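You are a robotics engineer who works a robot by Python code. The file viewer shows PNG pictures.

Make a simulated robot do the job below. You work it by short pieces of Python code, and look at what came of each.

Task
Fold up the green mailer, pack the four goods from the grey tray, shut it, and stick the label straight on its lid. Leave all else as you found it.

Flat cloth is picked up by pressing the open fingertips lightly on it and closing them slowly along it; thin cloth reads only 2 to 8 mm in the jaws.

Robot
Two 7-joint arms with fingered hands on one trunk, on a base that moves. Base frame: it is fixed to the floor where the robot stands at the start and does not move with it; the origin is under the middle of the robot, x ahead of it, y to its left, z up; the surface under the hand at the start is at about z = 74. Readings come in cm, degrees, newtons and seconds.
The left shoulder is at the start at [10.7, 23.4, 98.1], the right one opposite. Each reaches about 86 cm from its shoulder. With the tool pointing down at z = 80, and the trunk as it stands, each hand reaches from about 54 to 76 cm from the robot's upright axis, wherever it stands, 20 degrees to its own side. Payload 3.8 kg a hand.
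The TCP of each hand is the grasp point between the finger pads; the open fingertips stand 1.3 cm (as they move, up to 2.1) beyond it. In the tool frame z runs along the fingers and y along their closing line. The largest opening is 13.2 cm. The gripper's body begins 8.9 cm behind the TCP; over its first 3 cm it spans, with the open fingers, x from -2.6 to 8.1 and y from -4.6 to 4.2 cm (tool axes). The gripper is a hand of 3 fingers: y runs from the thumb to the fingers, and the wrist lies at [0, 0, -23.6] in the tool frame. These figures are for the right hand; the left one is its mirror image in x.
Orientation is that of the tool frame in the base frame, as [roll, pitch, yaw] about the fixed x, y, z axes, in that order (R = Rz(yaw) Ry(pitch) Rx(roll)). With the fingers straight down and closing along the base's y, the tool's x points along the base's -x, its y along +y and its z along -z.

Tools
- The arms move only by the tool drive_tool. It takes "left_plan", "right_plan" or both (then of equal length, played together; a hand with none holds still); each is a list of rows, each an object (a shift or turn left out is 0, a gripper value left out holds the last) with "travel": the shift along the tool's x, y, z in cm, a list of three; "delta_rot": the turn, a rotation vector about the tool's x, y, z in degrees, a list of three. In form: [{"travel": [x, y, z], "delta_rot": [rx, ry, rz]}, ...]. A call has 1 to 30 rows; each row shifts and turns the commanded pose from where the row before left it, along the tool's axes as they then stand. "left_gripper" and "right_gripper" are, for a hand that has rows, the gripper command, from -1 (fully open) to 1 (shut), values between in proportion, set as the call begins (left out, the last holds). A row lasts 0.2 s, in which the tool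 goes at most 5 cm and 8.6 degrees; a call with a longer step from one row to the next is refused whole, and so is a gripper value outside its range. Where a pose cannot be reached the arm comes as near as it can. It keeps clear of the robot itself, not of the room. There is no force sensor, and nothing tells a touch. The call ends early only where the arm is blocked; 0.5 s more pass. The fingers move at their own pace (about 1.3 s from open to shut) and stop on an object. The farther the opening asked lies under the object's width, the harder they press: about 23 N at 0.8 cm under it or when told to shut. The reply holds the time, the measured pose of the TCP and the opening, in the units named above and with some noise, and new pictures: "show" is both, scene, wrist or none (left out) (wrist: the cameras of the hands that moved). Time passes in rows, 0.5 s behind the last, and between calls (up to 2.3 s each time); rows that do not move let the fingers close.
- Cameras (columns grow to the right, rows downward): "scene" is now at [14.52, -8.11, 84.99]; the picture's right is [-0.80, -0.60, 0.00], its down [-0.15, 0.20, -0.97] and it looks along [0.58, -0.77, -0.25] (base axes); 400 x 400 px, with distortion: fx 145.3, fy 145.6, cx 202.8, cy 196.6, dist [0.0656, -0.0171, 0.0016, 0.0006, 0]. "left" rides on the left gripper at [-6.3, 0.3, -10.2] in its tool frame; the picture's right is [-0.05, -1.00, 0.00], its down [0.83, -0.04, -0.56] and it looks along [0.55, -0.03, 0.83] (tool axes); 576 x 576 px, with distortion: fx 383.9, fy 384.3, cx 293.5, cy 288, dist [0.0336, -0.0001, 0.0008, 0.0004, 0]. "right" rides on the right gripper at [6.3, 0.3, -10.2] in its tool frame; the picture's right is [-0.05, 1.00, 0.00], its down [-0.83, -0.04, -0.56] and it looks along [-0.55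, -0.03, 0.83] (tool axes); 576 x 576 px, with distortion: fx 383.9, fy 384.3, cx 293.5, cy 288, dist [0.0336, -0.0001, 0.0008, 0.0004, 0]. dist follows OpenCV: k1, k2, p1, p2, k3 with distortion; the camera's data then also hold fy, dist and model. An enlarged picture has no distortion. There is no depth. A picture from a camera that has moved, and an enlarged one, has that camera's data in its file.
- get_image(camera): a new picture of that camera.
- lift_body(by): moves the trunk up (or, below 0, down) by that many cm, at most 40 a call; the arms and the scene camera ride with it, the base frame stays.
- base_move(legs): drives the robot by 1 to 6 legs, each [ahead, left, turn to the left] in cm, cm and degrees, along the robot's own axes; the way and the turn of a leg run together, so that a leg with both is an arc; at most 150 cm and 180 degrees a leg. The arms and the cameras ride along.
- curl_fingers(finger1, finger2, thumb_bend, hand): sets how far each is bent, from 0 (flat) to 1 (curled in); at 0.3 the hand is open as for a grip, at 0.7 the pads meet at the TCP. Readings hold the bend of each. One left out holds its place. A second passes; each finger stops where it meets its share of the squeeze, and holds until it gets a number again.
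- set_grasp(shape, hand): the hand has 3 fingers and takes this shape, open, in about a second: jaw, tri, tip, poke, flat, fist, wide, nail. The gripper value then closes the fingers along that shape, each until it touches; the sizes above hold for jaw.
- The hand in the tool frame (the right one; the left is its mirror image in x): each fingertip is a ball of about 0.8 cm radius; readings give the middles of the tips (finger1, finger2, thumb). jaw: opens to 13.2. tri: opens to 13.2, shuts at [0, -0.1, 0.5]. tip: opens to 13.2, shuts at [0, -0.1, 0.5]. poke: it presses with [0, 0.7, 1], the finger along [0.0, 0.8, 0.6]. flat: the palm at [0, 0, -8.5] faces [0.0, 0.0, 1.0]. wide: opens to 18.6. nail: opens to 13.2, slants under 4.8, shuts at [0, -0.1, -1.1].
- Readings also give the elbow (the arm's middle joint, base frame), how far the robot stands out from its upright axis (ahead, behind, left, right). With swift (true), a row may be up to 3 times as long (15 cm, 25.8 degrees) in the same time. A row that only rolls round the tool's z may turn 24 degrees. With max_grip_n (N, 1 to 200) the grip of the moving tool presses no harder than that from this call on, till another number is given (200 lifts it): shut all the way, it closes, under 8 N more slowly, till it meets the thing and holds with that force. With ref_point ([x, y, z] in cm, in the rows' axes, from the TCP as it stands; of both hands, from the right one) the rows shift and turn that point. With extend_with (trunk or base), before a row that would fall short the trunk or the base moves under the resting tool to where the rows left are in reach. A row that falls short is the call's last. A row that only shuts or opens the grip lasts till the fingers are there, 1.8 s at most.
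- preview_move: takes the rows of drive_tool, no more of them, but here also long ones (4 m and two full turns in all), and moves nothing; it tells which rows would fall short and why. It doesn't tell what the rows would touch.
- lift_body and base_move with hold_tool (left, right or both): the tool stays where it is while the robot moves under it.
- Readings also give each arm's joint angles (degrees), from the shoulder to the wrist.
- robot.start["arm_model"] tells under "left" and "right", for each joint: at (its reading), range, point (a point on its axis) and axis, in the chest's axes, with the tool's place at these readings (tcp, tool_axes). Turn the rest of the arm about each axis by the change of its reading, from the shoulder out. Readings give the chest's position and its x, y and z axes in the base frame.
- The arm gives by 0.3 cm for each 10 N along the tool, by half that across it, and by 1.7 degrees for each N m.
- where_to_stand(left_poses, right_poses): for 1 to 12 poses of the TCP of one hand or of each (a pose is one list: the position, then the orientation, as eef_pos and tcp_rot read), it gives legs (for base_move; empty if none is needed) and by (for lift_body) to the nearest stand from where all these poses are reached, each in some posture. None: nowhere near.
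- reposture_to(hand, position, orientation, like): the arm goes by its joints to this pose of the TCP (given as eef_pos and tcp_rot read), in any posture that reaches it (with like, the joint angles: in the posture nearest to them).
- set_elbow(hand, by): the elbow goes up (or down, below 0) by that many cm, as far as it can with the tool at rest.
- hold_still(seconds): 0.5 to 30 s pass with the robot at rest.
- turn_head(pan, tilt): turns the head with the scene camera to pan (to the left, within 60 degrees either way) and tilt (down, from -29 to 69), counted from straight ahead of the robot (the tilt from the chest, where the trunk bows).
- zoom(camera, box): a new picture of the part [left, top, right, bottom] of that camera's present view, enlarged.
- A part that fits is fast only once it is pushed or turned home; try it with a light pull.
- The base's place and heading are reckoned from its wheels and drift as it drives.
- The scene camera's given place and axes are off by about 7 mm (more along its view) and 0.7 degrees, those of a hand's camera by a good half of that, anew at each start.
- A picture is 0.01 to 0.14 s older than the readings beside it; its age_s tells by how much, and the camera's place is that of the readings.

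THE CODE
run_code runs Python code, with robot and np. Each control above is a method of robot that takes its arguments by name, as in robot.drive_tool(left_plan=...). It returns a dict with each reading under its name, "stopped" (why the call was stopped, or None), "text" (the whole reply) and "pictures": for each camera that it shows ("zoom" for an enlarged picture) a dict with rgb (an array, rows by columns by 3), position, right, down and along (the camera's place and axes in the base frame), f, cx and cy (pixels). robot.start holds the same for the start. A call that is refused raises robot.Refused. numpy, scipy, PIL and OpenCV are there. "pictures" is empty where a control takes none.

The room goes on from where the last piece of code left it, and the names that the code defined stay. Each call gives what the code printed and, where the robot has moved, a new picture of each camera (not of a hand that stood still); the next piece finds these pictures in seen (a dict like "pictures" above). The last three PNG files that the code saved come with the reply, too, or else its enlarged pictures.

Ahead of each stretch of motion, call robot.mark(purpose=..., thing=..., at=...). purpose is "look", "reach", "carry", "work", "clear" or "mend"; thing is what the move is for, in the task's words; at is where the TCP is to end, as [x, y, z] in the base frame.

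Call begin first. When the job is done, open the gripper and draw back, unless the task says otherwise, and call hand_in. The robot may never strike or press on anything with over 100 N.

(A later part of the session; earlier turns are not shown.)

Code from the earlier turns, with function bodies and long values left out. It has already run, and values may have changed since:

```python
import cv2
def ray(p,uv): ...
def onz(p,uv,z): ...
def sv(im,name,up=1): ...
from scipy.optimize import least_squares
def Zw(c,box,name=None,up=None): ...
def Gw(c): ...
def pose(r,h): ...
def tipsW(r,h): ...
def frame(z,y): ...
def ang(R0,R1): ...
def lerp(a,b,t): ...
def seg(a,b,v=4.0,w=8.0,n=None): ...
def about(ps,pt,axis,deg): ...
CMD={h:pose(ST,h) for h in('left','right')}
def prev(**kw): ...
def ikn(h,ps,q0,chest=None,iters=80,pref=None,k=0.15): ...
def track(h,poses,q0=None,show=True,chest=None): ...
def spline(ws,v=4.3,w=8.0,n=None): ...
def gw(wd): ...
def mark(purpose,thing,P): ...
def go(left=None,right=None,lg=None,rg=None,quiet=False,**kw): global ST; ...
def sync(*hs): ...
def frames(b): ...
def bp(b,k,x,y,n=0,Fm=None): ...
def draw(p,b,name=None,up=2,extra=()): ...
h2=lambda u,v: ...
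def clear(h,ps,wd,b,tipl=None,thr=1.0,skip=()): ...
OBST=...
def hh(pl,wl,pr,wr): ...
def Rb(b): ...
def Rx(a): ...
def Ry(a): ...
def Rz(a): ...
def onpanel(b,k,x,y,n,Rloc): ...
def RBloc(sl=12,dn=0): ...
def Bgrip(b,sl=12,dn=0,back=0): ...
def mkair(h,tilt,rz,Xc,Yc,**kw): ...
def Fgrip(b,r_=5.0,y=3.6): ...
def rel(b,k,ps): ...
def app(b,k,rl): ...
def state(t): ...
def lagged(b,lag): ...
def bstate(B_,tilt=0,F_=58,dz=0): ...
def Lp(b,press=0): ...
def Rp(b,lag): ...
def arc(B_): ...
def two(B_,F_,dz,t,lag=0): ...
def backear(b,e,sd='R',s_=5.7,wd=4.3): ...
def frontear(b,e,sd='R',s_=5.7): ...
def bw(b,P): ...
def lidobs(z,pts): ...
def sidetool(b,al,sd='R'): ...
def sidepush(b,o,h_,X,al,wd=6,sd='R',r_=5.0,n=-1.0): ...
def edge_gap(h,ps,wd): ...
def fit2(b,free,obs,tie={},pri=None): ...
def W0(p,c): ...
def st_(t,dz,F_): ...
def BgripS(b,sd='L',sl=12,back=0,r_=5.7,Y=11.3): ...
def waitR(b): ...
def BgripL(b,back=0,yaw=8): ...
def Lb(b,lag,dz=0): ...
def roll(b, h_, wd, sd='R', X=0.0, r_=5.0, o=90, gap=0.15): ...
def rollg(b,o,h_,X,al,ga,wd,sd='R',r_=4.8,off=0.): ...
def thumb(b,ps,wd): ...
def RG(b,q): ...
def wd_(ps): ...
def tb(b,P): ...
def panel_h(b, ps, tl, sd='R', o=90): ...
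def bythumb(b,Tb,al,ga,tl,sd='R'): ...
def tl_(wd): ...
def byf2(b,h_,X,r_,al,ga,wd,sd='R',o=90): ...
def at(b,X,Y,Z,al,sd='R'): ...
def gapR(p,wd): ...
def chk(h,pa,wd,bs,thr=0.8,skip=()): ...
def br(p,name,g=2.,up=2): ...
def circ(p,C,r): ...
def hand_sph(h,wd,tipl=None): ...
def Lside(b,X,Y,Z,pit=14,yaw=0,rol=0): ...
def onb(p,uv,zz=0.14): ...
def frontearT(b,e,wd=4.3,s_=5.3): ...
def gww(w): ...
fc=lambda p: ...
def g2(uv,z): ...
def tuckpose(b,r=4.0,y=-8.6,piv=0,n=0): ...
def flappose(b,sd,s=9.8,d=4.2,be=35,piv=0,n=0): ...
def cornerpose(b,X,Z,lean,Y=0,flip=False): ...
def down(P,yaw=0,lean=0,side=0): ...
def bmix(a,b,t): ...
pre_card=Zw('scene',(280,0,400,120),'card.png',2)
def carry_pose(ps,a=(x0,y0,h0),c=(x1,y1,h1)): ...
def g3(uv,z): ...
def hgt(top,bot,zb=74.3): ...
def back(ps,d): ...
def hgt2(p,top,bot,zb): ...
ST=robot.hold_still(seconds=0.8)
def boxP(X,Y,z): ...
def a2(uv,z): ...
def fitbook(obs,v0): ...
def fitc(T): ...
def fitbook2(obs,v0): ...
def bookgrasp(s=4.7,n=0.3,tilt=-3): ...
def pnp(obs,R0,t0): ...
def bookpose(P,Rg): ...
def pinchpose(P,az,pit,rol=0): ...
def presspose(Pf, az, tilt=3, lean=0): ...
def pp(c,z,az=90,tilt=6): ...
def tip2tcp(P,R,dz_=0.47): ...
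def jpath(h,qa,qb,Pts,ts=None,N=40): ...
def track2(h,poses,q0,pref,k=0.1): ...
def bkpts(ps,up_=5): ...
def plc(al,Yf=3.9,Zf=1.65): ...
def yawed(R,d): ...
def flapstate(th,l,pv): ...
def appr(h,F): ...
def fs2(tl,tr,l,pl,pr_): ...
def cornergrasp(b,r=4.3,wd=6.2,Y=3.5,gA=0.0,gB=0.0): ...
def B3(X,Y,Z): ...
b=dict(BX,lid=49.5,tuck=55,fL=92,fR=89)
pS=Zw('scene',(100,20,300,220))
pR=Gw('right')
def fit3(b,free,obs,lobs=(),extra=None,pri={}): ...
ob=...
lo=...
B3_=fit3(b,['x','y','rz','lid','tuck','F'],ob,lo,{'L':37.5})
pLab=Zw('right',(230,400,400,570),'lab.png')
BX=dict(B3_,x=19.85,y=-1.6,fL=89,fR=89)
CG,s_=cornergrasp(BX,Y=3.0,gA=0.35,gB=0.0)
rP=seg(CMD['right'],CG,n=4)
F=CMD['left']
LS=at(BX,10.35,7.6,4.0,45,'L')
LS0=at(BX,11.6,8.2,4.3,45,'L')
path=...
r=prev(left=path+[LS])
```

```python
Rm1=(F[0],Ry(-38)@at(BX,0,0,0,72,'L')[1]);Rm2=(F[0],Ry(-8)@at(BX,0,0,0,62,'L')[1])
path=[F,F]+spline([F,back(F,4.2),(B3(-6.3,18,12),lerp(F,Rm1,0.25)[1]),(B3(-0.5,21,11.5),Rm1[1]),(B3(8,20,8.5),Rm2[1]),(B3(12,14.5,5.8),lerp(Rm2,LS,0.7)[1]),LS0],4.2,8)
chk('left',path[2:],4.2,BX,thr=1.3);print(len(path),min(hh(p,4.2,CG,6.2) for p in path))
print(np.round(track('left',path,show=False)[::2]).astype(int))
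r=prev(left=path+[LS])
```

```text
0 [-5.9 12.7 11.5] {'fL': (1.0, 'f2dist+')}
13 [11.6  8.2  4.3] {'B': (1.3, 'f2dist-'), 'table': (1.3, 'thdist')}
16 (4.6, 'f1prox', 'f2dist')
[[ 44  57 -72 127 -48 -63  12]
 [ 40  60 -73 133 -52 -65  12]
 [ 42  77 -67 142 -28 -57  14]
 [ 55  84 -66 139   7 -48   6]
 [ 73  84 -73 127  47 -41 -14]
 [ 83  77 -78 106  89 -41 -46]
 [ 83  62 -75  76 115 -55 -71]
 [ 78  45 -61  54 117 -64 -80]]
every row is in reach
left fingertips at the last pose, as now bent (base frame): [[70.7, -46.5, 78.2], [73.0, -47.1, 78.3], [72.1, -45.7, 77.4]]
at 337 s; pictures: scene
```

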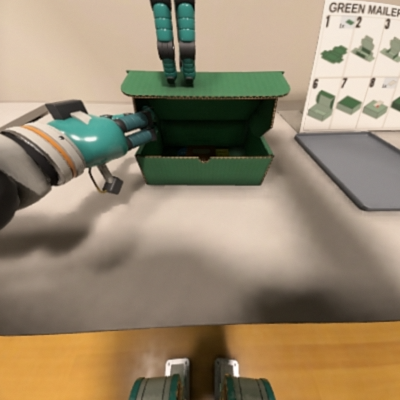

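```python
mark('reach','back wall of the mailer',LS[0]);go(left=path,lg=gww(4.2))
pS=Zw('scene',(100,20,300,220));draw(pS,BX,'d.png');pl_=Gw('left');draw(pl_,BX,'dl.png',up=1.5);pR=Gw('right');draw(pR,BX,'dr.png',up=1.5)
```

```text
left tcp [31.6   6.77 78.54] err [0.17 0.13 0.09] aerr [-0.3 -0.1 -0. ] w 4.22 q [ 82  42 -71  50 130 -59 -84]
t 341.4 stopped None chest [-28.4   -1.29 113.75]
at 341 s; pictures: scene, left, d.png, dl.png, dr.png
```

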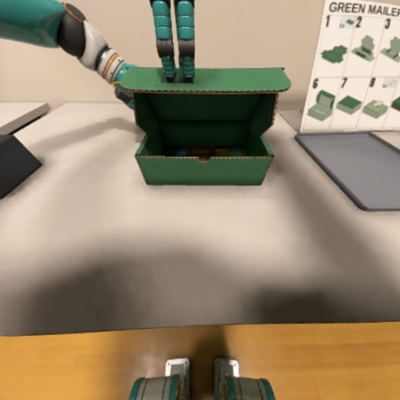

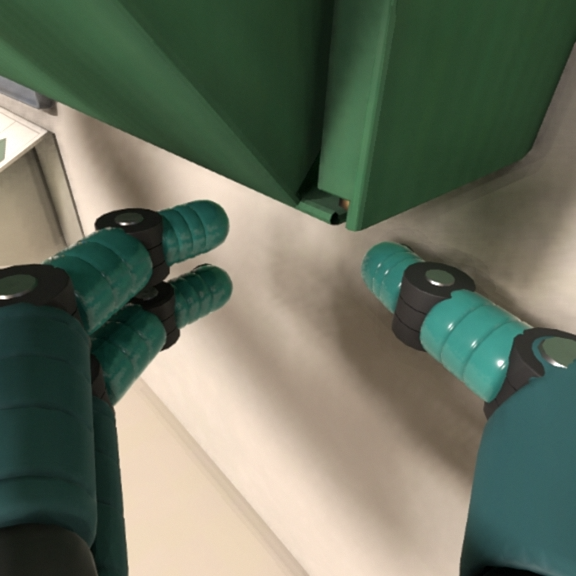

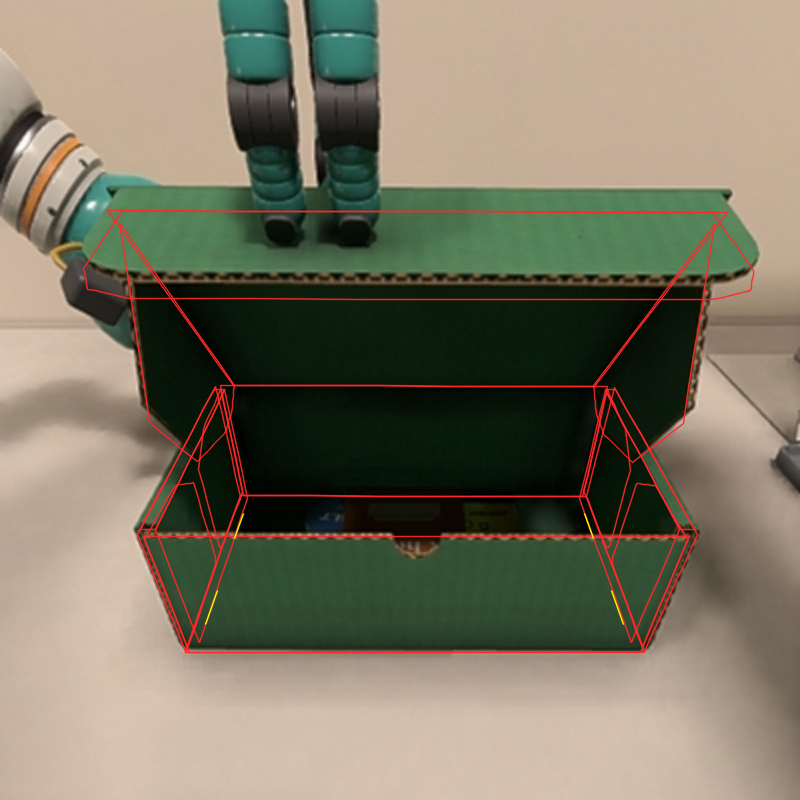

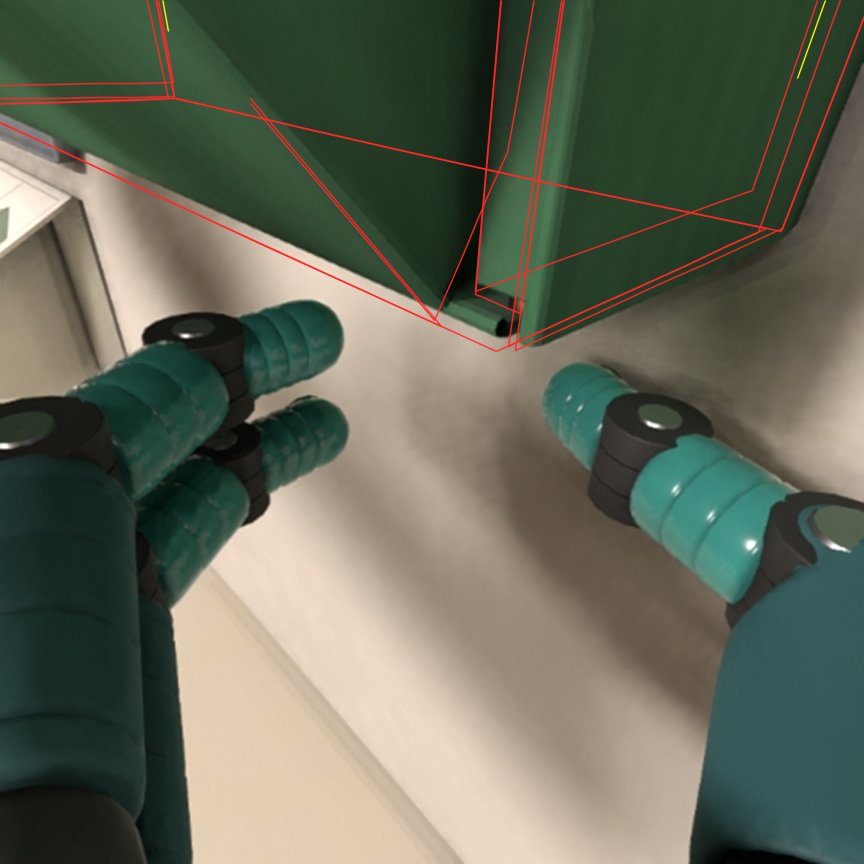

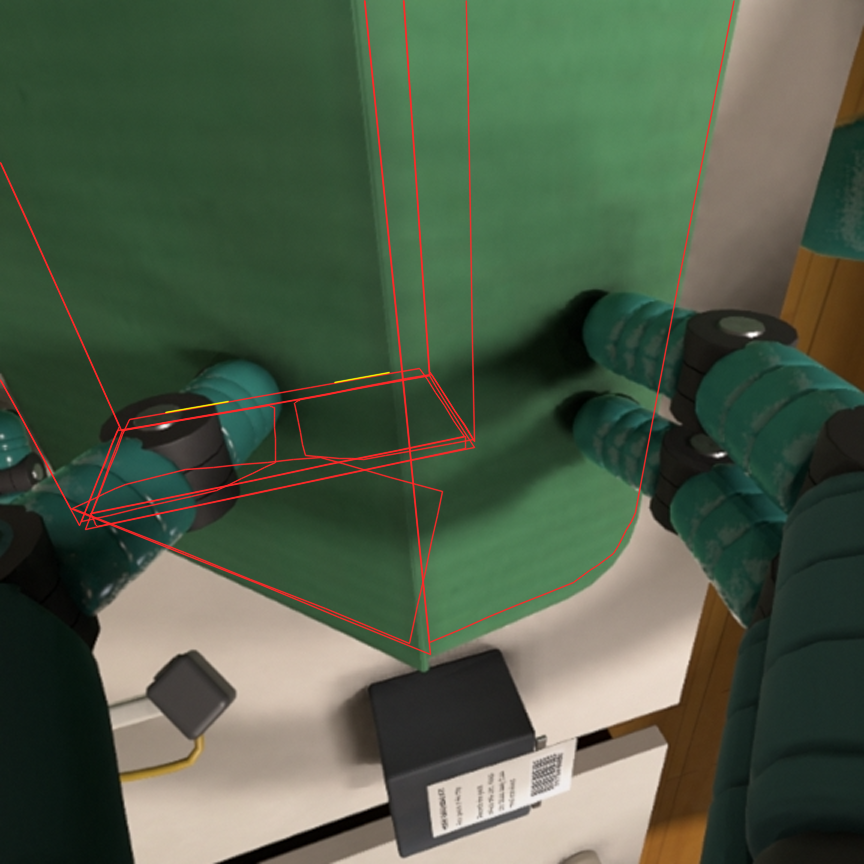

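```python
print('hinge outer (L cam)',[onz(pl_,uv,81.55)[0] for uv in [(100,127),(200,168),(296,208)]],tipsW(ST,'left'))
ob=[(pS,h2(108,187),'lid',30.85,11.3,-0.14),(pS,h2(732,190),'lid',30.85,-11.3,-0.14),(pS,h2(184,651),'base',-8.05,12.3,-0.14),(pS,h2(647,651),'base',-8.05,-12.3,-0.14),(pR,(284,447),'lid',30.85,11.3,-0.14)]
lo=[(pS,h2(200,274),'tuck',37.5,-0.14),(pS,h2(650,276),'tuck',37.5,-0.14),(pR,(492,2),'tuck',37.5,-0.14),(pR,(455,185),'tuck',37.5,-0.14),(pR,(237,2),'lid',30.85,-0.14),(pR,(259,200),'lid',30.85,-0.14),(pS,h2(300,536),'F',-15.25,0),(pS,h2(560,537),'F',-15.25,0),(pl_,(100,127),'B',15.35,-0.14),(pl_,(296,208),'B',15.35,-0.14)]
B4=fit3(BX,['x','y','rz','lid','tuck','F','B'],ob,lo)
Fm=frames(B4);T=tipsW(ST,'right');print((T[2]-Fm['lid'][1])@Fm['lid'][0],(T[:2]-Fm['tuck'][1])@Fm['tuck'][0])
print('hinge',bp(B4,'B',15.3,0),'front top',bp(B4,'F',-15.25,0))
```

```text
hinge outer (L cam) [array([27.95,  1.71, 81.55]), array([27.82,  6.83, 81.55]), array([27.77,  9.72, 81.55])] [[30.42  4.32 80.27]
 [32.81  4.36 80.27]
 [31.59  8.57 76.13]]
{'x': 20.09, 'y': -1.69, 'rz': 0.27, 'lid': 43.52, 'tuck': 53.7, 'F': 86.53, 'B': 91.79} {} res [0.1  0.07 0.21 0.11 0.08] [-0.06 -0.03 -0.05 -0.06  0.03  0.04 -0.03  0.03 -0.01  0.11]
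[27.24  3.08 -0.94] [[35.12  1.95 -0.92]
 [35.24  4.33 -0.96]]
hinge [27.81 -1.66 81.5 ] front top [11.7  -1.73 81.44]
at 341 s; pictures: none, as the robot has not moved
```

```python
BX=dict(B4)
sync()
LS=(CMD['left'][0]+[-1.72,0,-0.1],CMD['left'][1])
K=np.array([[43.5,53.7,4.4],[45,70,4.35],[47.5,89,4.25],[51.5,102,4.15],[56.5,106,4.1]])
S=[np.array([np.interp(t,range(len(K)),K[:,j]) for j in range(3)]) for t in np.linspace(0,4,10)[1:]]
bs=[dict(BX,lid=s[0],tuck=s[1]) for s in S]
rP=[cornergrasp(b,r=s[2],Y=3.15,gA=-0.05,gB=-0.05)[0] for b,s in zip(bs,S)]
print([round(ang(a[1],b[1]),1) for a,b in zip([CMD['right']]+rP,rP)]);chk('right',rP,6.2,bs,thr=0.8,skip=('lid','tuck'))
print(min(hh(LS,4.2,p,6.2) for p in rP))
lP=seg(CMD['left'],LS,n=2)
r=prev(left=lP+[LS]*len(rP),right=[CMD['right']]*2+rP)
if not any('short' in k for k in r):
    mark('work','tuck flap of the mailer',rP[-1][0]);go(left=lP+[LS]*len(rP),right=[CMD['right']]*2+rP)
    pS=Zw('scene',(100,20,300,220));draw(pS,bs[-1],'d.png');pl_=Gw('left');draw(pl_,bs[-1],'dl.png',up=1.5);pR=Gw('right');draw(pR,bs[-1],'dr.png',up=1.5)
```

```text
[np.float64(5.1), np.float64(3.4), np.float64(3.4), np.float64(2.8), np.float64(2.1), np.float64(1.8), np.float64(1.6), np.float64(2.0), np.float64(1.9)]
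(7.8, 'f2prox', 'thdist')
every row is in reach
left fingertips at the last pose, as now bent (base frame): [[70.0, -47.3, 80.0], [72.3, -47.9, 80.0], [72.2, -43.5, 75.9]]
right fingertips at the last pose, as now bent (base frame): [[53.4, -47.0, 85.7], [54.0, -44.6, 85.7], [61.3, -47.7, 86.9]]
left tcp [29.86  6.76 78.27] err [-0.02 -0.   -0.17] aerr [-0.   0.1  0.2] w 4.22 q [ 80  45 -72  58 128 -56 -81]
right tcp [16.25  1.31 86.89] err [-0.32 -0.13 -0.11] aerr [-0.1  0.4 -0.1] w 6.29 q [114  33 -93  97  89 -71 -91]
t 344.0 stopped None chest [-28.46  -1.3  113.78]
at 344 s; pictures: scene, right, left, d.png, dl.png, dr.png
```

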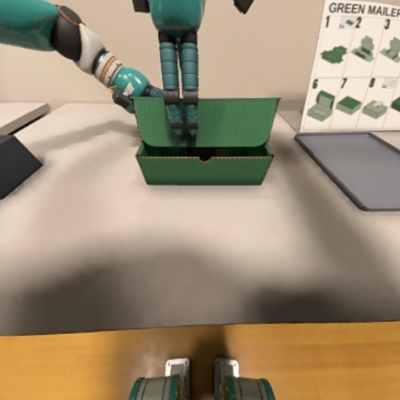

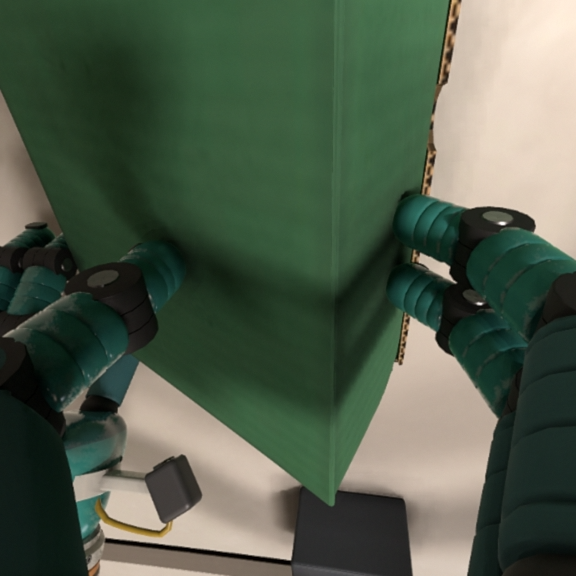

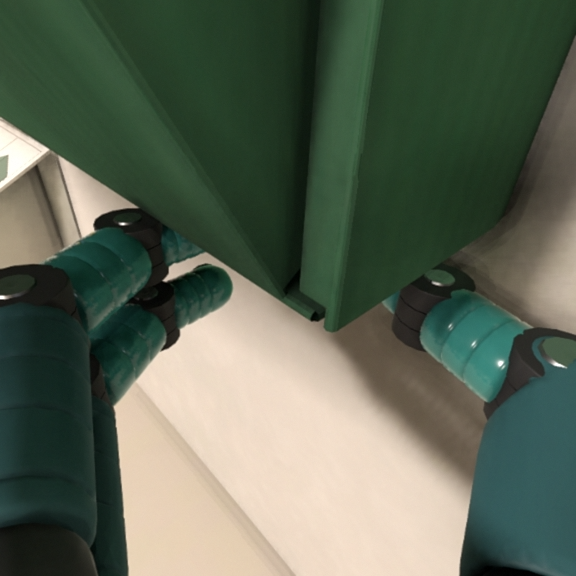

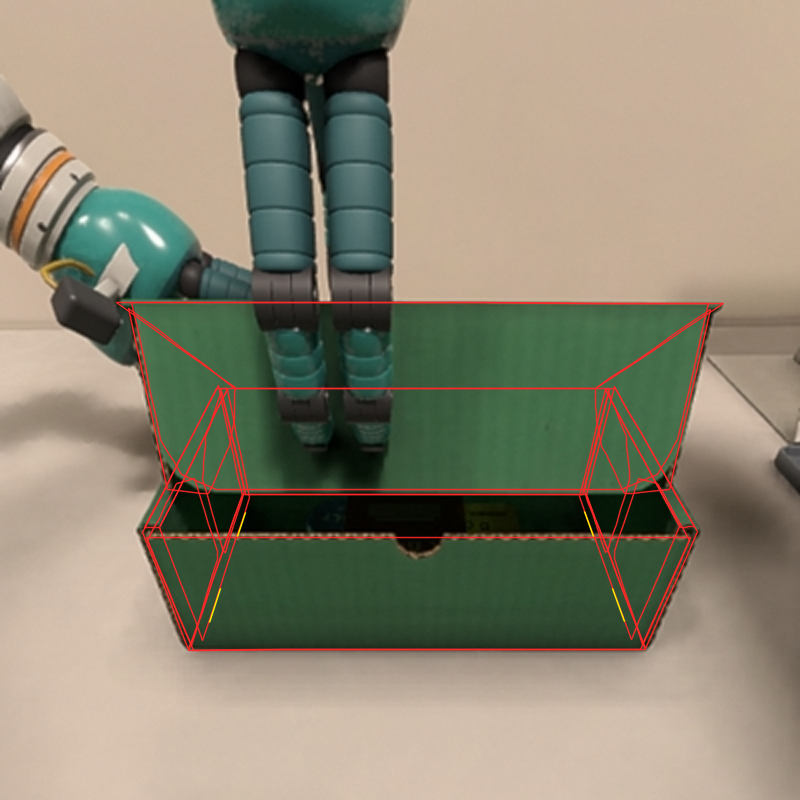

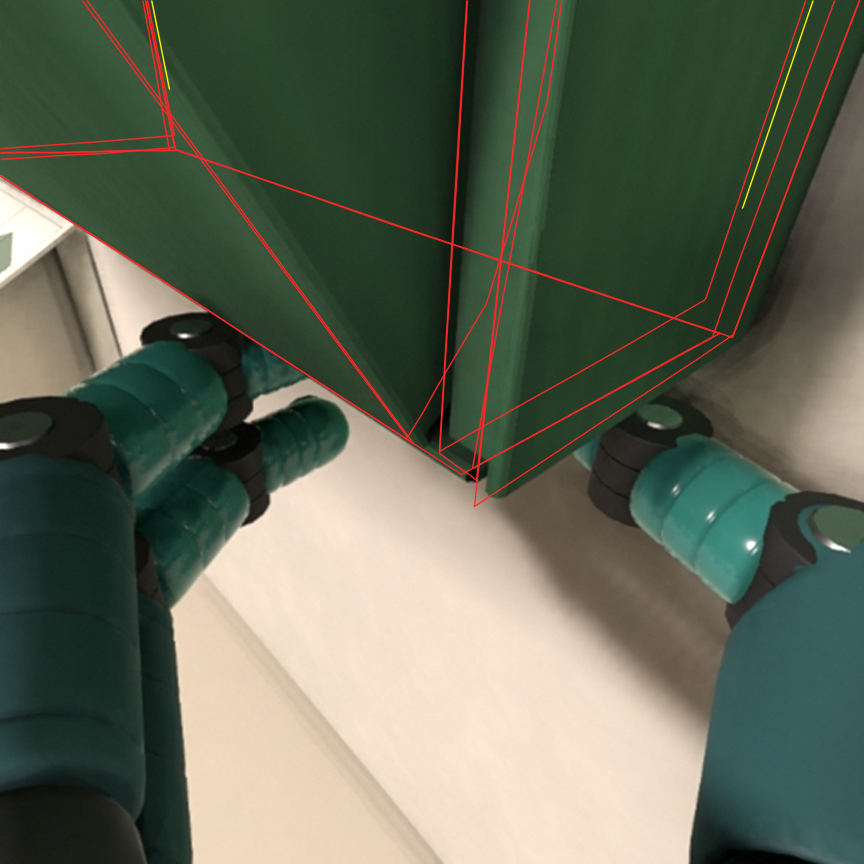

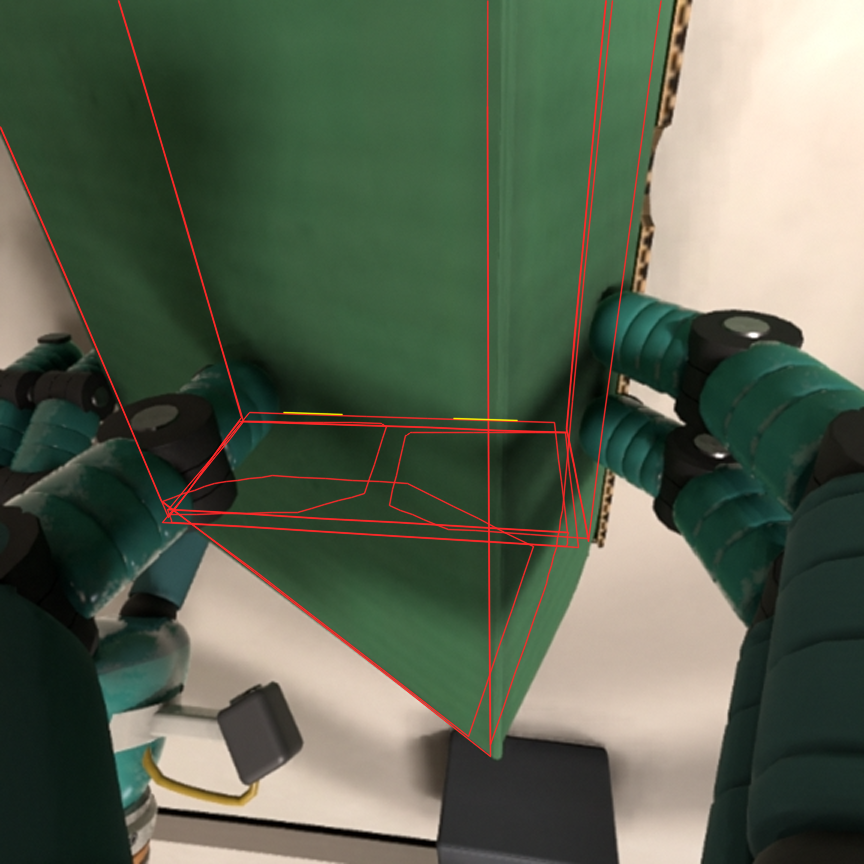

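```python
pz=Zw('right',(390,0,490,100),'z.png')
ob=[(pS,h2(118,302),'lid',30.85,11.3,-0.14),(pS,h2(723,305),'lid',30.85,-11.3,-0.14),(pR,(333,506),'lid',30.89,11.3,-0.14)]
lo=[(pS,h2(230,490),'tuck',37.5,-0.14),(pS,h2(600,491),'tuck',37.5,-0.14),(pR,(448,2),'tuck',37.5,-0.14),(pR,(424,180),'tuck',37.5,-0.14),(pR,(339,2),'lid',30.89,-0.1),(pR,(337,300),'lid',30.89,-0.1),(pR,(461,2),'F',-15.25,-0.14),(pR,(435,160),'F',-15.25,-0.14),(pR,(403,360),'F',-15.25,-0.14),(pS,h2(300,536),'F',-15.25,0),(pS,h2(560,537),'F',-15.25,0),(pl_,(60,157),'B',15.35,-0.14),(pl_,(280,299),'B',15.35,-0.14)]
B5=fit3(bs[-1],['x','y','rz','lid','tuck','F','B'],ob,lo,pri={'x':0.3})
H=bp(B5,'B',15.3,0);tip=bp(B5,'tuck',37.5,0,-0.14);wi=bp(B5,'F',-15.25,0,0.14)
print(H,tip,wi,np.linalg.norm(tip-H),np.linalg.norm(wi-H))
Fm=frames(B5);T=tipsW(ST,'right');print((T[2]-Fm['lid'][1])@Fm['lid'][0],(T[:2]-Fm['tuck'][1])@Fm['tuck'][0])
```

```text
{'x': 19.77, 'y': -1.75, 'rz': 0.5, 'lid': 58.32, 'tuck': 98.71, 'F': 86.31, 'B': 90.12} {} res [0.11 0.2  0.07] [-0.22 -0.15 -0.01  0.05  0.03  0.06  0.14  0.12  0.02 -0.26 -0.19  0.02  0.02]
[27.7  -1.68 81.5 ] [11.79 -1.82 83.42] [11.49 -1.82 81.44] 16.030854244198665 16.215390389833136
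[24.58  3.05 -0.83] [[35.07  1.89 -0.54]
 [35.14  4.32 -0.44]]
at 344 s; pictures: z.png
```

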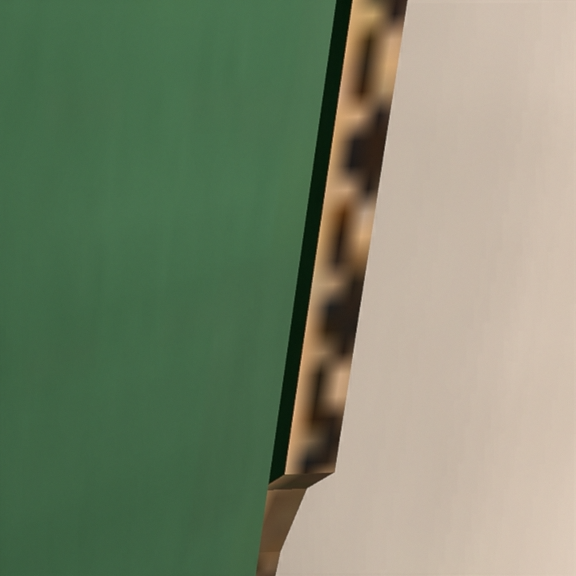

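```python
BX=dict(B5);Ydir=Rb(BX)[:,1]
C0=CMD['right'];Hh=bp(BX,'B',15.3,0)
u=Hh-bp(BX,'tuck',35,0);u[1]=0;u/=np.linalg.norm(u)
rP=[about((C0[0]+u*d,C0[1]),Hh,-Ydir,a) for d,a in((0.25,1.0),(0.35,3.0),(0.35,5.5),(0.35,8),(0.3,10.2))]
print([np.round(p[0],1) for p in rP])
mark('work','lid of the mailer',rP[-1][0]);go(right=rP)
b_=dict(BX,lid=BX['lid']+10.2,tuck=102)
pS=Zw('scene',(100,40,300,240));draw(pS,b_,'d.png');pR=Gw('right');draw(pR,b_,'dr.png',up=1.5);print(tipsW(ST,'right'))
```

```text
[array([16.7,  1.4, 86.7]), array([16.6,  1.4, 86.3]), array([16.4,  1.4, 85.8]), array([16.3,  1.4, 85.4]), array([16.1,  1.4, 84.9])]
right tcp [15.73  1.46 84.87] err [-0.35  0.03 -0.05] aerr [-0.3  0.6  0.1] w 6.19 q [116  31 -99 105  74 -68 -77]
t 345.5 stopped None chest [-28.42  -1.29 113.74]
[[12.27  0.26 83.22]
 [12.23  2.65 83.2 ]
 [19.79  1.5  85.79]]
at 345 s; pictures: scene, right, d.png, dr.png
```

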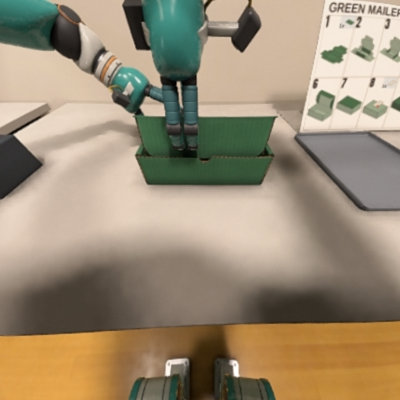

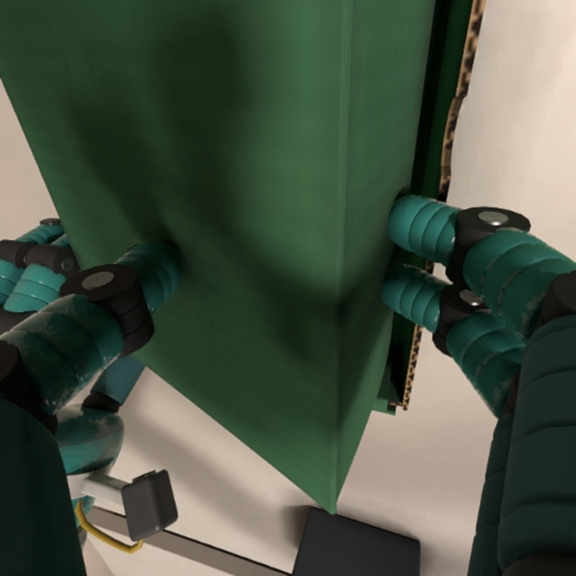

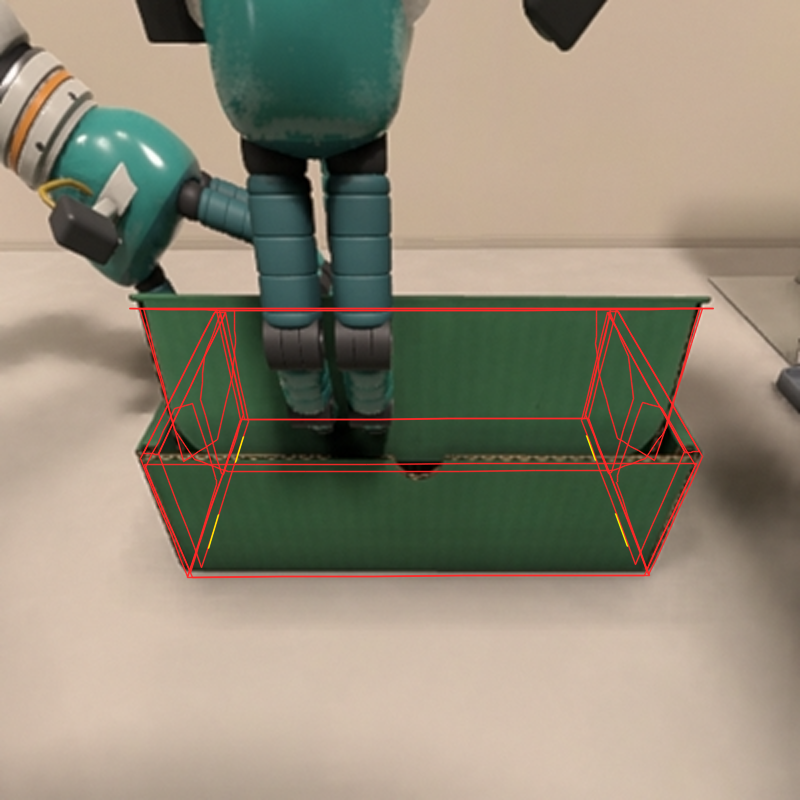

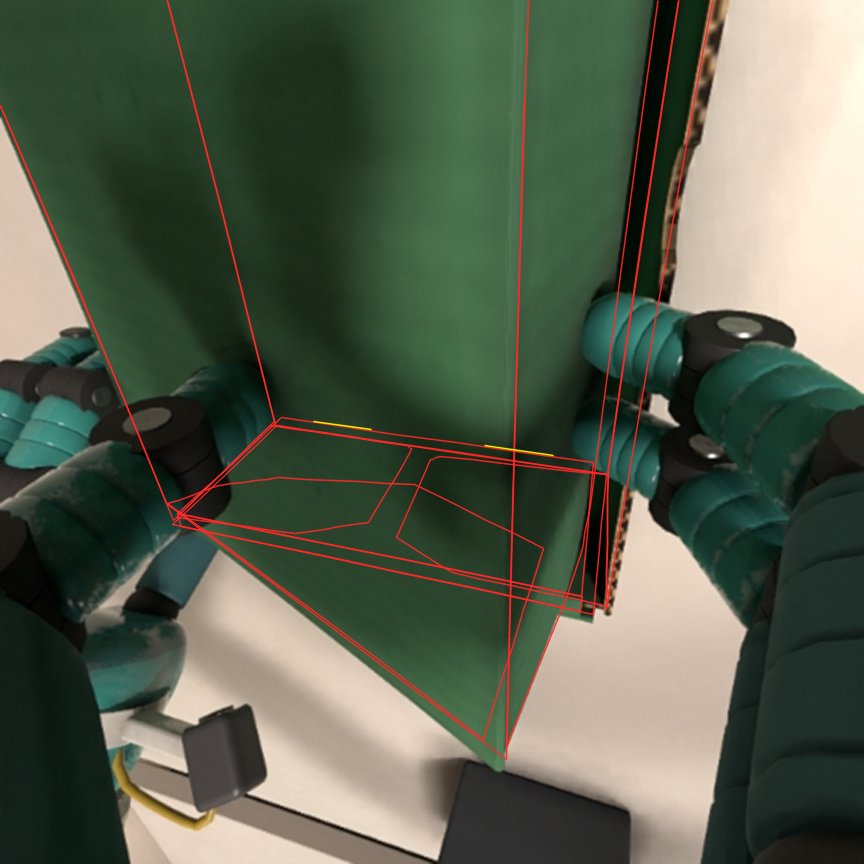

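```python
BX=dict(BX,x=19.9,rz=0.3,F=87.0,B=90.5,lid=66.7,tuck=106);Hh=bp(BX,'B',15.3,0);print(Hh)
C0=CMD['right'];Pm=pose(ST,'right');bias=C0[0]-Pm[0]
tl=np.array([0,-3.97,0.42]);T0=Pm[0]+Pm[1]@tl
rho0=np.hypot(*(T0-Hh)[[0,2]]);a0=np.degrees(np.arctan2(-(T0-Hh)[0],(T0-Hh)[2]));lean0=np.degrees(np.arctan2(C0[1][0,2],-C0[1][2,2]));print(rho0,a0,lean0)
K=[(a0+2.5,rho0,lean0+2,1),(a0+4,rho0,lean0-3,0.9),(a0+5.5,rho0+0.05,lean0-9,0.7),(a0+7.5,rho0+0.1,lean0-15,0.5),(a0+10.5,rho0+0.2,0,0.3),(a0+14,rho0+0.3,-3,0.2),(a0+17.5,rho0+0.35,-4,0.2),(82.0,rho0+0.4,-4,0.2),(84.0,rho0+0.4,-4,0.2),(85.0,rho0+0.4,-4,0.2)]
rP=[];bs=[]
for a,rho,ln,kb in K:
    T=np.array([Hh[0]-rho*np.sin(np.radians(a)),T0[1],Hh[2]+rho*np.cos(np.radians(a))])
    R=Ry(-(ln-lean0))@C0[1];rP.append((T-R@tl+bias*kb,R))
    l=min(91,a+6.2-0.5);bs.append(dict(BX,lid=l,tuck=float(np.interp(l,[66,70,75,82,91],[106,103,97,93,89]))))
for p,b in zip(rP,bs): print(np.round(p[0]+p[1]@tl_(6.2)[0],1),round(b['lid']),clear('right',p,6.2,b,thr=0.6))
r=prev(right=rP)
```

```text
[27.79 -1.71 81.5 ]
9.179040639855822 62.690960589215464 18.79844110249342
[12.5  0.2 82.5] 71 {'F': (0.5, 'f1dist+'), 'lid': (0.2, 'thdist-'), 'tuck': (-0.7, 'f2dist-')}
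[12.1  0.2 82.9] 72 {'lid': (0.2, 'thdist-'), 'tuck': (-0.4, 'f2dist-')}
[11.7  0.2 83.5] 74 {'lid': (0.1, 'thdist-'), 'tuck': (-0.0, 'f2dist-')}
[11.4  0.2 84. ] 76 {'lid': (0.1, 'thdist-'), 'tuck': (0.3, 'f2dist-')}
[11.   0.2 84.1] 79 {'lid': (0.1, 'thdist-'), 'tuck': (0.6, 'f2dist-')}
[10.8  0.3 84. ] 82 {'lid': (0.1, 'thdist-')}
[10.6  0.3 83.6] 86 {'lid': (0.1, 'thdist-')}
[10.5  0.3 83.3] 88 {'lid': (0.1, 'thdist-')}
[10.5  0.3 82.9] 90 {'lid': (0.1, 'thdist-')}
[10.4  0.3 82.8] 91 {'lid': (0.1, 'thdist-')}
every row is in reach
right fingertips at the last pose, as now bent (base frame): [[51.3, -46.4, 82.6], [51.9, -44.0, 82.6], [59.2, -47.2, 82.1]]
at 345 s; pictures: scene
```

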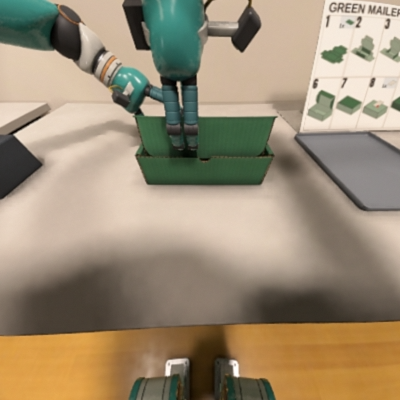

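```python
mark('work','lid of the mailer',rP[-1][0]);go(right=rP)
b_=dict(BX,lid=90,tuck=90)
pS=Zw('scene',(110,70,300,260));draw(pS,b_,'d.png');sv(pS['rgb'],'s.png',2);print(tipsW(ST,'right'))
pl_=Gw('left');sv(pl_['rgb'],'l.png',1)
```

```text
right tcp [14.28  1.59 82.9 ] err [-0.1   0.12 -0.14] aerr [ 0.2  0.  -0.1] w 6.0 q [ 109   30  -93   89   98  -71 -101]
t 348.0 stopped None chest [-28.39  -1.22 113.93]
[[10.36  0.32 82.65]
 [10.4   2.79 82.76]
 [18.07  1.63 82.3 ]]
at 348 s; pictures: scene, right, d.png, s.png, l.png
```

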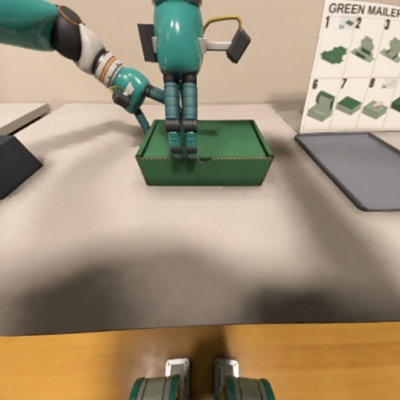

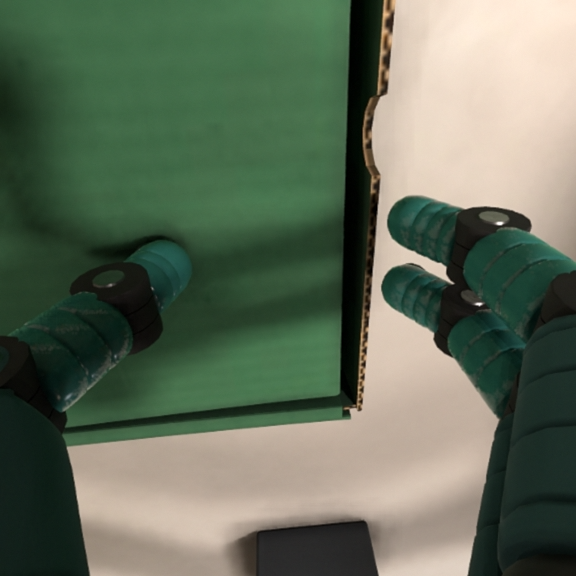

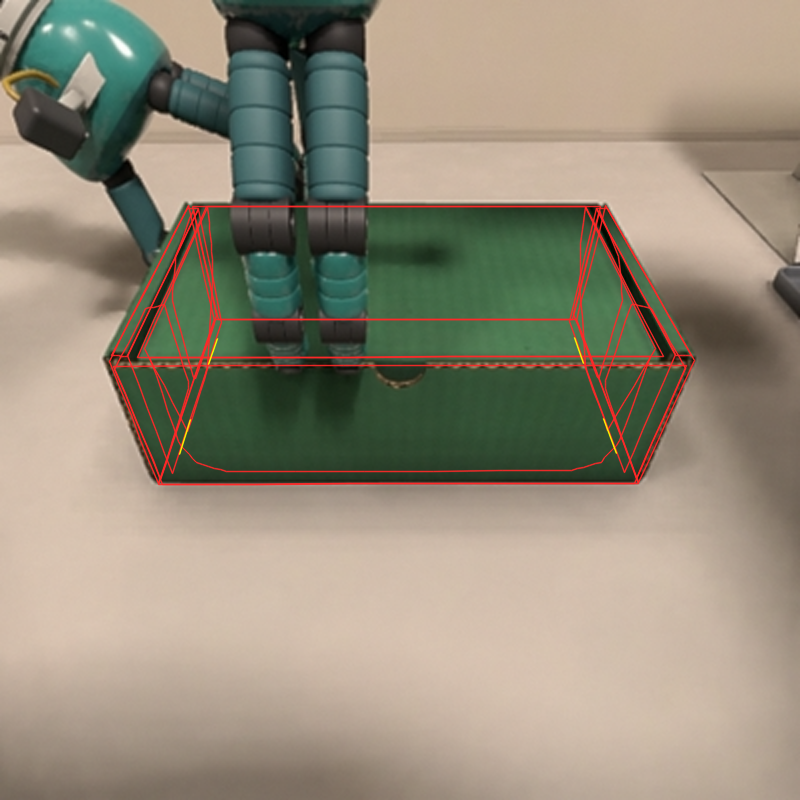

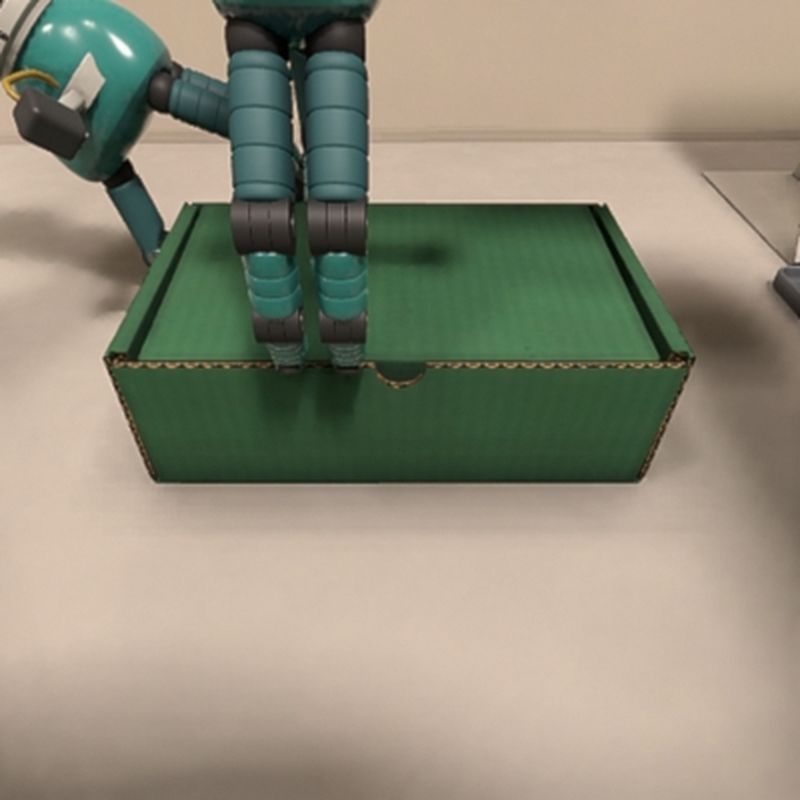

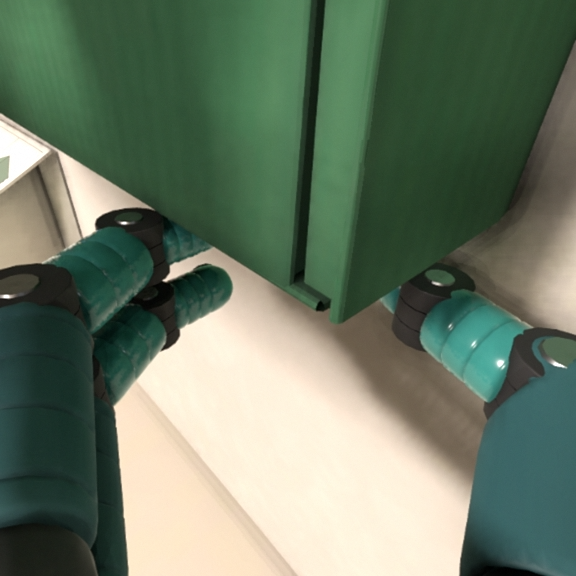

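```python
crop=pre_card['rgb'][270:360,235:395];sv(cv2.resize(crop,None,fx=7,fy=7,interpolation=cv2.INTER_CUBIC),'c.png',1)
cor={'fr':(504,226),'fl':(489,343),'br':(188,334),'bl':(200,448)}
LabC={k:onz(pLab,uv,81.6)[0] for k,uv in cor.items()};print(LabC)
print('peel',onz(pLab,(439,222),81.4),onz(pLab,(419,228),81.4),'body',onz(pLab,(414,215),81.5),onz(pLab,(104,320),81.5))
rng=np.random.default_rng(0)
for az in(0,-25,-45,-65):
    ps=pinchpose([6.4,42.2,81.7],az,10);out=[]
    for k in range(25):
        q0=[rng.uniform(-30,70),rng.uniform(20,100),rng.uniform(-90,10),rng.uniform(70,120),rng.uniform(-140,140),rng.uniform(-90,90),rng.uniform(-150,150)]
        q,e=ikn('left',ps,q0,iters=60)
        if e<0.1 and not any(np.abs(q-o).max()<45 for o in out): out.append(q)
    print('az',az);print(np.round(out).astype(int))
```

```text
{'fr': array([ 4.11, 38.97, 81.6 ]), 'fl': array([ 4.1 , 46.75, 81.6 ]), 'br': array([15.63, 38.94, 81.6 ]), 'bl': array([15.66, 46.73, 81.6 ])}
peel [[ 6.56 37.72 81.4 ]] [[ 7.31 37.67 81.4 ]] body [[ 7.58 36.62 81.5 ]] [[18.22 36.68 81.5 ]]
az 0
[[  25   95  -84  124  108   75  -32]
 [ -27   32   13  122 -158   -1 -165]
 [ -27   31   14  122  -55    1   91]
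 [ -27   32   13  122   28    1    9]
 [ -26   31   14  122  115   -2  -79]
 [ -23   78  -21  122  102   49  -40]
 [   1   92  -55  123  -73  -68  145]]
az -25
[[ -24   84  -17  106   57   44    5]
 [ -22   39   22  106  -42   36   82]
 [ -28   71   -3  106 -144  -34 -161]
 [ -15   25   33  106  116  -50  -83]
 [  39   99  -99  108   78   68   -7]
 [ -27   59    7  106    7   29   43]]
az -45
[[ 16  96 -65  91  46  66  18]
 [ -3  30  39  90 116 -79 -86]
 [-16  77 -10  90  12  54  42]]
az -65
[[  17   86  -50   72   14   78   40]
 [  48   90  -96   73   32   83   28]
 [  48   90  -97   73 -148  -83 -152]
 [   4   48   23   72  129  -91  -99]
 [   0   67   -3   71  -22   79   64]]
at 348 s; pictures: c.png
```

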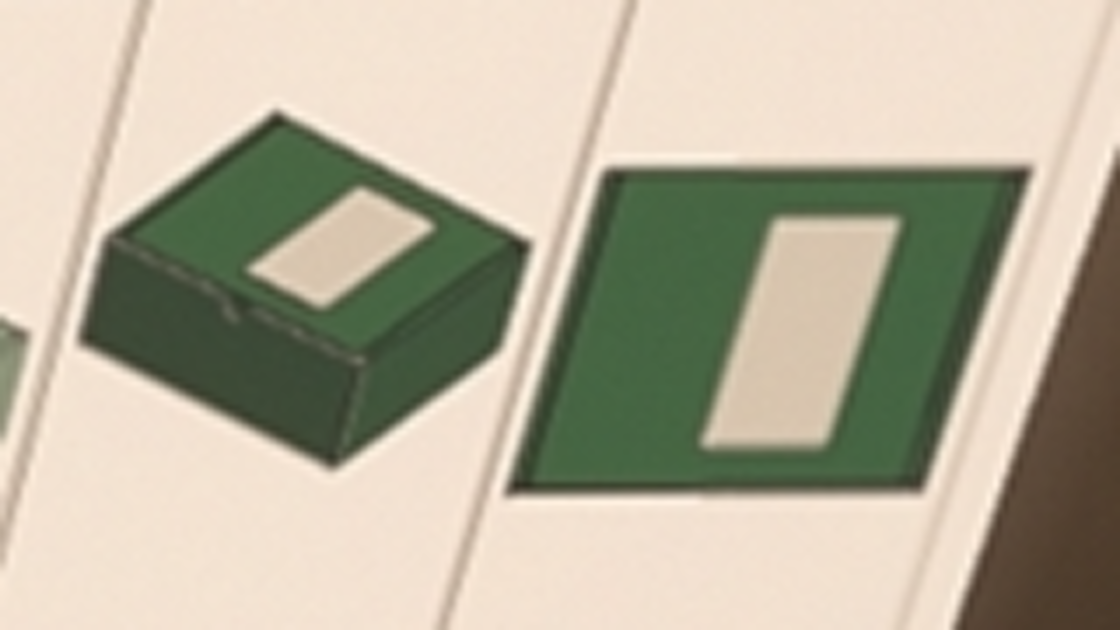

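```python
Hm=cv2.getPerspectiveTransform(np.float32([(603,168),(1033,167),(922,491),(505,495)]),np.float32([(8.1,12.45),(8.1,-12.45),(-8.1,-12.45),(-8.1,12.45)]))
Lc=cv2.perspectiveTransform(np.float32([[(772,216),(905,215),(828,448),(699,449)]]),Hm)[0];print(Lc,Lc.mean(0))
BX=dict(BX,lid=90,tuck=90)
OBST[:]=[o for o in OBST if o[0] not in('printer','label')]+[('printer',[7,36,74],[21,49,81.9]),('label',[3.8,38.4,81.3],[16.5,47,81.9])]
sync('left');L0=CMD['left'];qL=np.array(ST['left_joint angles'])
def labelplace(relp,tilt,h=0.1,ctr=(0,-2.06)):
    Rl=Rb(BX)@Ry(tilt);far=bp(BX,'base',ctr[0]+5.78,ctr[1],7.45+h);c=far-Rl@np.array([5.78,0,0])
    return (c+Rl@relp[0],Rl@relp[1])
res=[]
for az in(-15,-25,-35):
    PN=tip2tcp([5.6,42.8,81.6],pinchpose([0,0,0],az,5)[1]);PB=back(PN,5);PB=(PB[0]+[0,0,1],PB[1])
    relp=(PN[0]-np.array([9.9,42.8,81.6]),PN[1]);PLc=labelplace(relp,22)
    for azm,pm,Pm_ in((-50,45,[10,28,88]),(-35,45,[6,32,88]),(-30,35,[4,36,88]),(-60,35,[10,28,88]),(-20,45,[4,34,89]),(-45,25,[6,32,87])):
        wm=pinchpose(Pm_,azm,pm)
        pa_=spline([L0,(L0[0]+[1.2,4,2],L0[1]),(np.array([25,19,85.5]),lerp(L0,wm,0.3)[1]),wm,(PB[0]+[-1.5,-1.5,2.0],lerp(wm,PB,0.85)[1]),PB],4.2,8)
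        pb_=spline([PN,(PN[0]+[-1,0,4],PN[1]),(np.array([10,22,89]),lerp(PN,PLc,0.5)[1]),(PLc[0]+[0,0,3],PLc[1]),PLc],4.2,8)
        qq=np.array(track('left',pa_+[PN]+pb_,show=False));n=len(pa_)
        res.append((np.abs(np.diff(qq[:n,[2,4,6]],axis=0)).max(),np.abs(np.diff(qq[n:,[2,4,6]],axis=0)).max(),az,azm,pm,np.round(qq[n]).astype(int),np.round(qq[-1]).astype(int),ikn('left',PLc,qq[-1],iters=3)[1],pa_))
for x in res: print(round(x[0]),round(x[1]),*x[2:7],round(x[7],1))
```

```text
[[ 5.76  1.83]
 [ 5.78 -5.91]
 [-5.84 -5.92]
 [-5.83  1.76]] [-0.03 -2.06]
85 73 -15 -50 45 [ 151  147 -147  120  164  -25 -147] [  34   15  -49  125  156   77 -128] 0.0
18 15 -15 -35 45 [ 31  95 -95 111  87  77 -16] [  34   15  -49  125  156   77 -128] 0.0
27 19 -15 -30 35 [-15  13  37 110 113 -48 -85] [ 22   2 -39 124 -27 -69  33] 0.0
17 17 -15 -60 35 [-14  12  38 110 111 -49 -85] [ 22   2 -39 124 -27 -69  33] 0.0
61 16 -15 -20 45 [  38   95 -103  111   88   79  -16] [  34   15  -49  125  156   77 -128] 0.0
13 18 -15 -45 25 [-14  12  38 110 112 -49 -85] [ 22   2 -39 124 -27 -69  33] 0.0
54 54 -25 -50 45 [ 151  147 -147  110  164  -36 -136] [ 66  41 -78 128 164  75 -88] 2.2
18 13 -25 -35 45 [ 31  96 -93 104  76  75  -6] [ 65  41 -77 128 164  75 -89] 2.1
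25 14 -25 -30 35 [-10  16  42 103 114 -62 -86] [ 18   2 -31 127 -10 -61  19] 0.0
15 14 -25 -60 35 [ -9  15  43 103 113 -63 -85] [ 18   2 -31 127 -10 -61  19] 0.0
50 14 -25 -20 45 [  39   96 -103  103   77   77   -6] [ 66  41 -78 128 164  75 -88] 2.2
13 14 -25 -45 25 [ -9  16  42 103 113 -63 -86] [ 18   2 -31 127 -10 -61  19] 0.0
92 46 -35 -50 45 [ 153  147 -147  101  164  -48 -129] [  92   47 -108  128  162   65  -57] 0.0
25 15 -35 -35 45 [ 29  95 -88  95  63  74   5] [  92   47 -108  128  162   65  -57] 0.0
26 11 -35 -30 35 [ -5  21  44  95 115 -75 -87] [ 17   2 -23 126  11 -57   4] 0.0
17 11 -35 -60 35 [ -4  20  45  95 114 -76 -87] [ 17   2 -23 126  11 -57   4] 0.0
47 14 -35 -20 45 [  40   95 -101   95   65   77    3] [  92   47 -108  128  162   65  -57] 0.0
13 11 -35 -45 25 [ -4  20  45  95 114 -75 -87] [ 17   2 -23 126  11 -57   4] 0.0
at 348 s; pictures: none, as the robot has not moved
```

```python
pa_=[x for x in res if x[2]==-25 and x[3]==-45][0][-1]
chk('left',pa_,4.2,BX,thr=1.3);print(len(pa_))
sync('right');R0=CMD['right']
rP=[(R0[0]+[0,0,z],R0[1]) for z in(0,0.2,0.5,0.9,1.3,1.6)]
r=prev(left=pa_)
if not any('short' in k for k in r):
    mark('reach','label',pa_[-1][0]);go(left=pa_,right=rP,lg=gww(3.6))
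    pS=Zw('scene',(110,70,300,260),'s.png',2)
```

```text
0 [11.2 11.9  5.9] {'B': (1.2, 'f2dist-'), 'lid': (1.3, 'f2dist-')}
14
every row is in reach
left fingertips at the last pose, as now bent (base frame): [[53.1, -2.2, 86.1], [54.6, -0.3, 86.1], [53.4, -0.8, 80.2]]
left tcp [ 0.69 45.01 83.39] err [ 0.03 -0.1   0.31] aerr [ 0.3 -0.   0.1] w 3.64 q [ -26   31   31  103  142  -50 -102]
right tcp [14.23  1.68 84.61] err [-0.04  0.09  0.11] aerr [-0.2  0.4  0.2] w 6.22 q [ 110   30  -92   89  100  -73 -101]
t 352.0 stopped None chest [-28.36  -1.22 113.91]
at 352 s; pictures: scene, right, left, s.png
```

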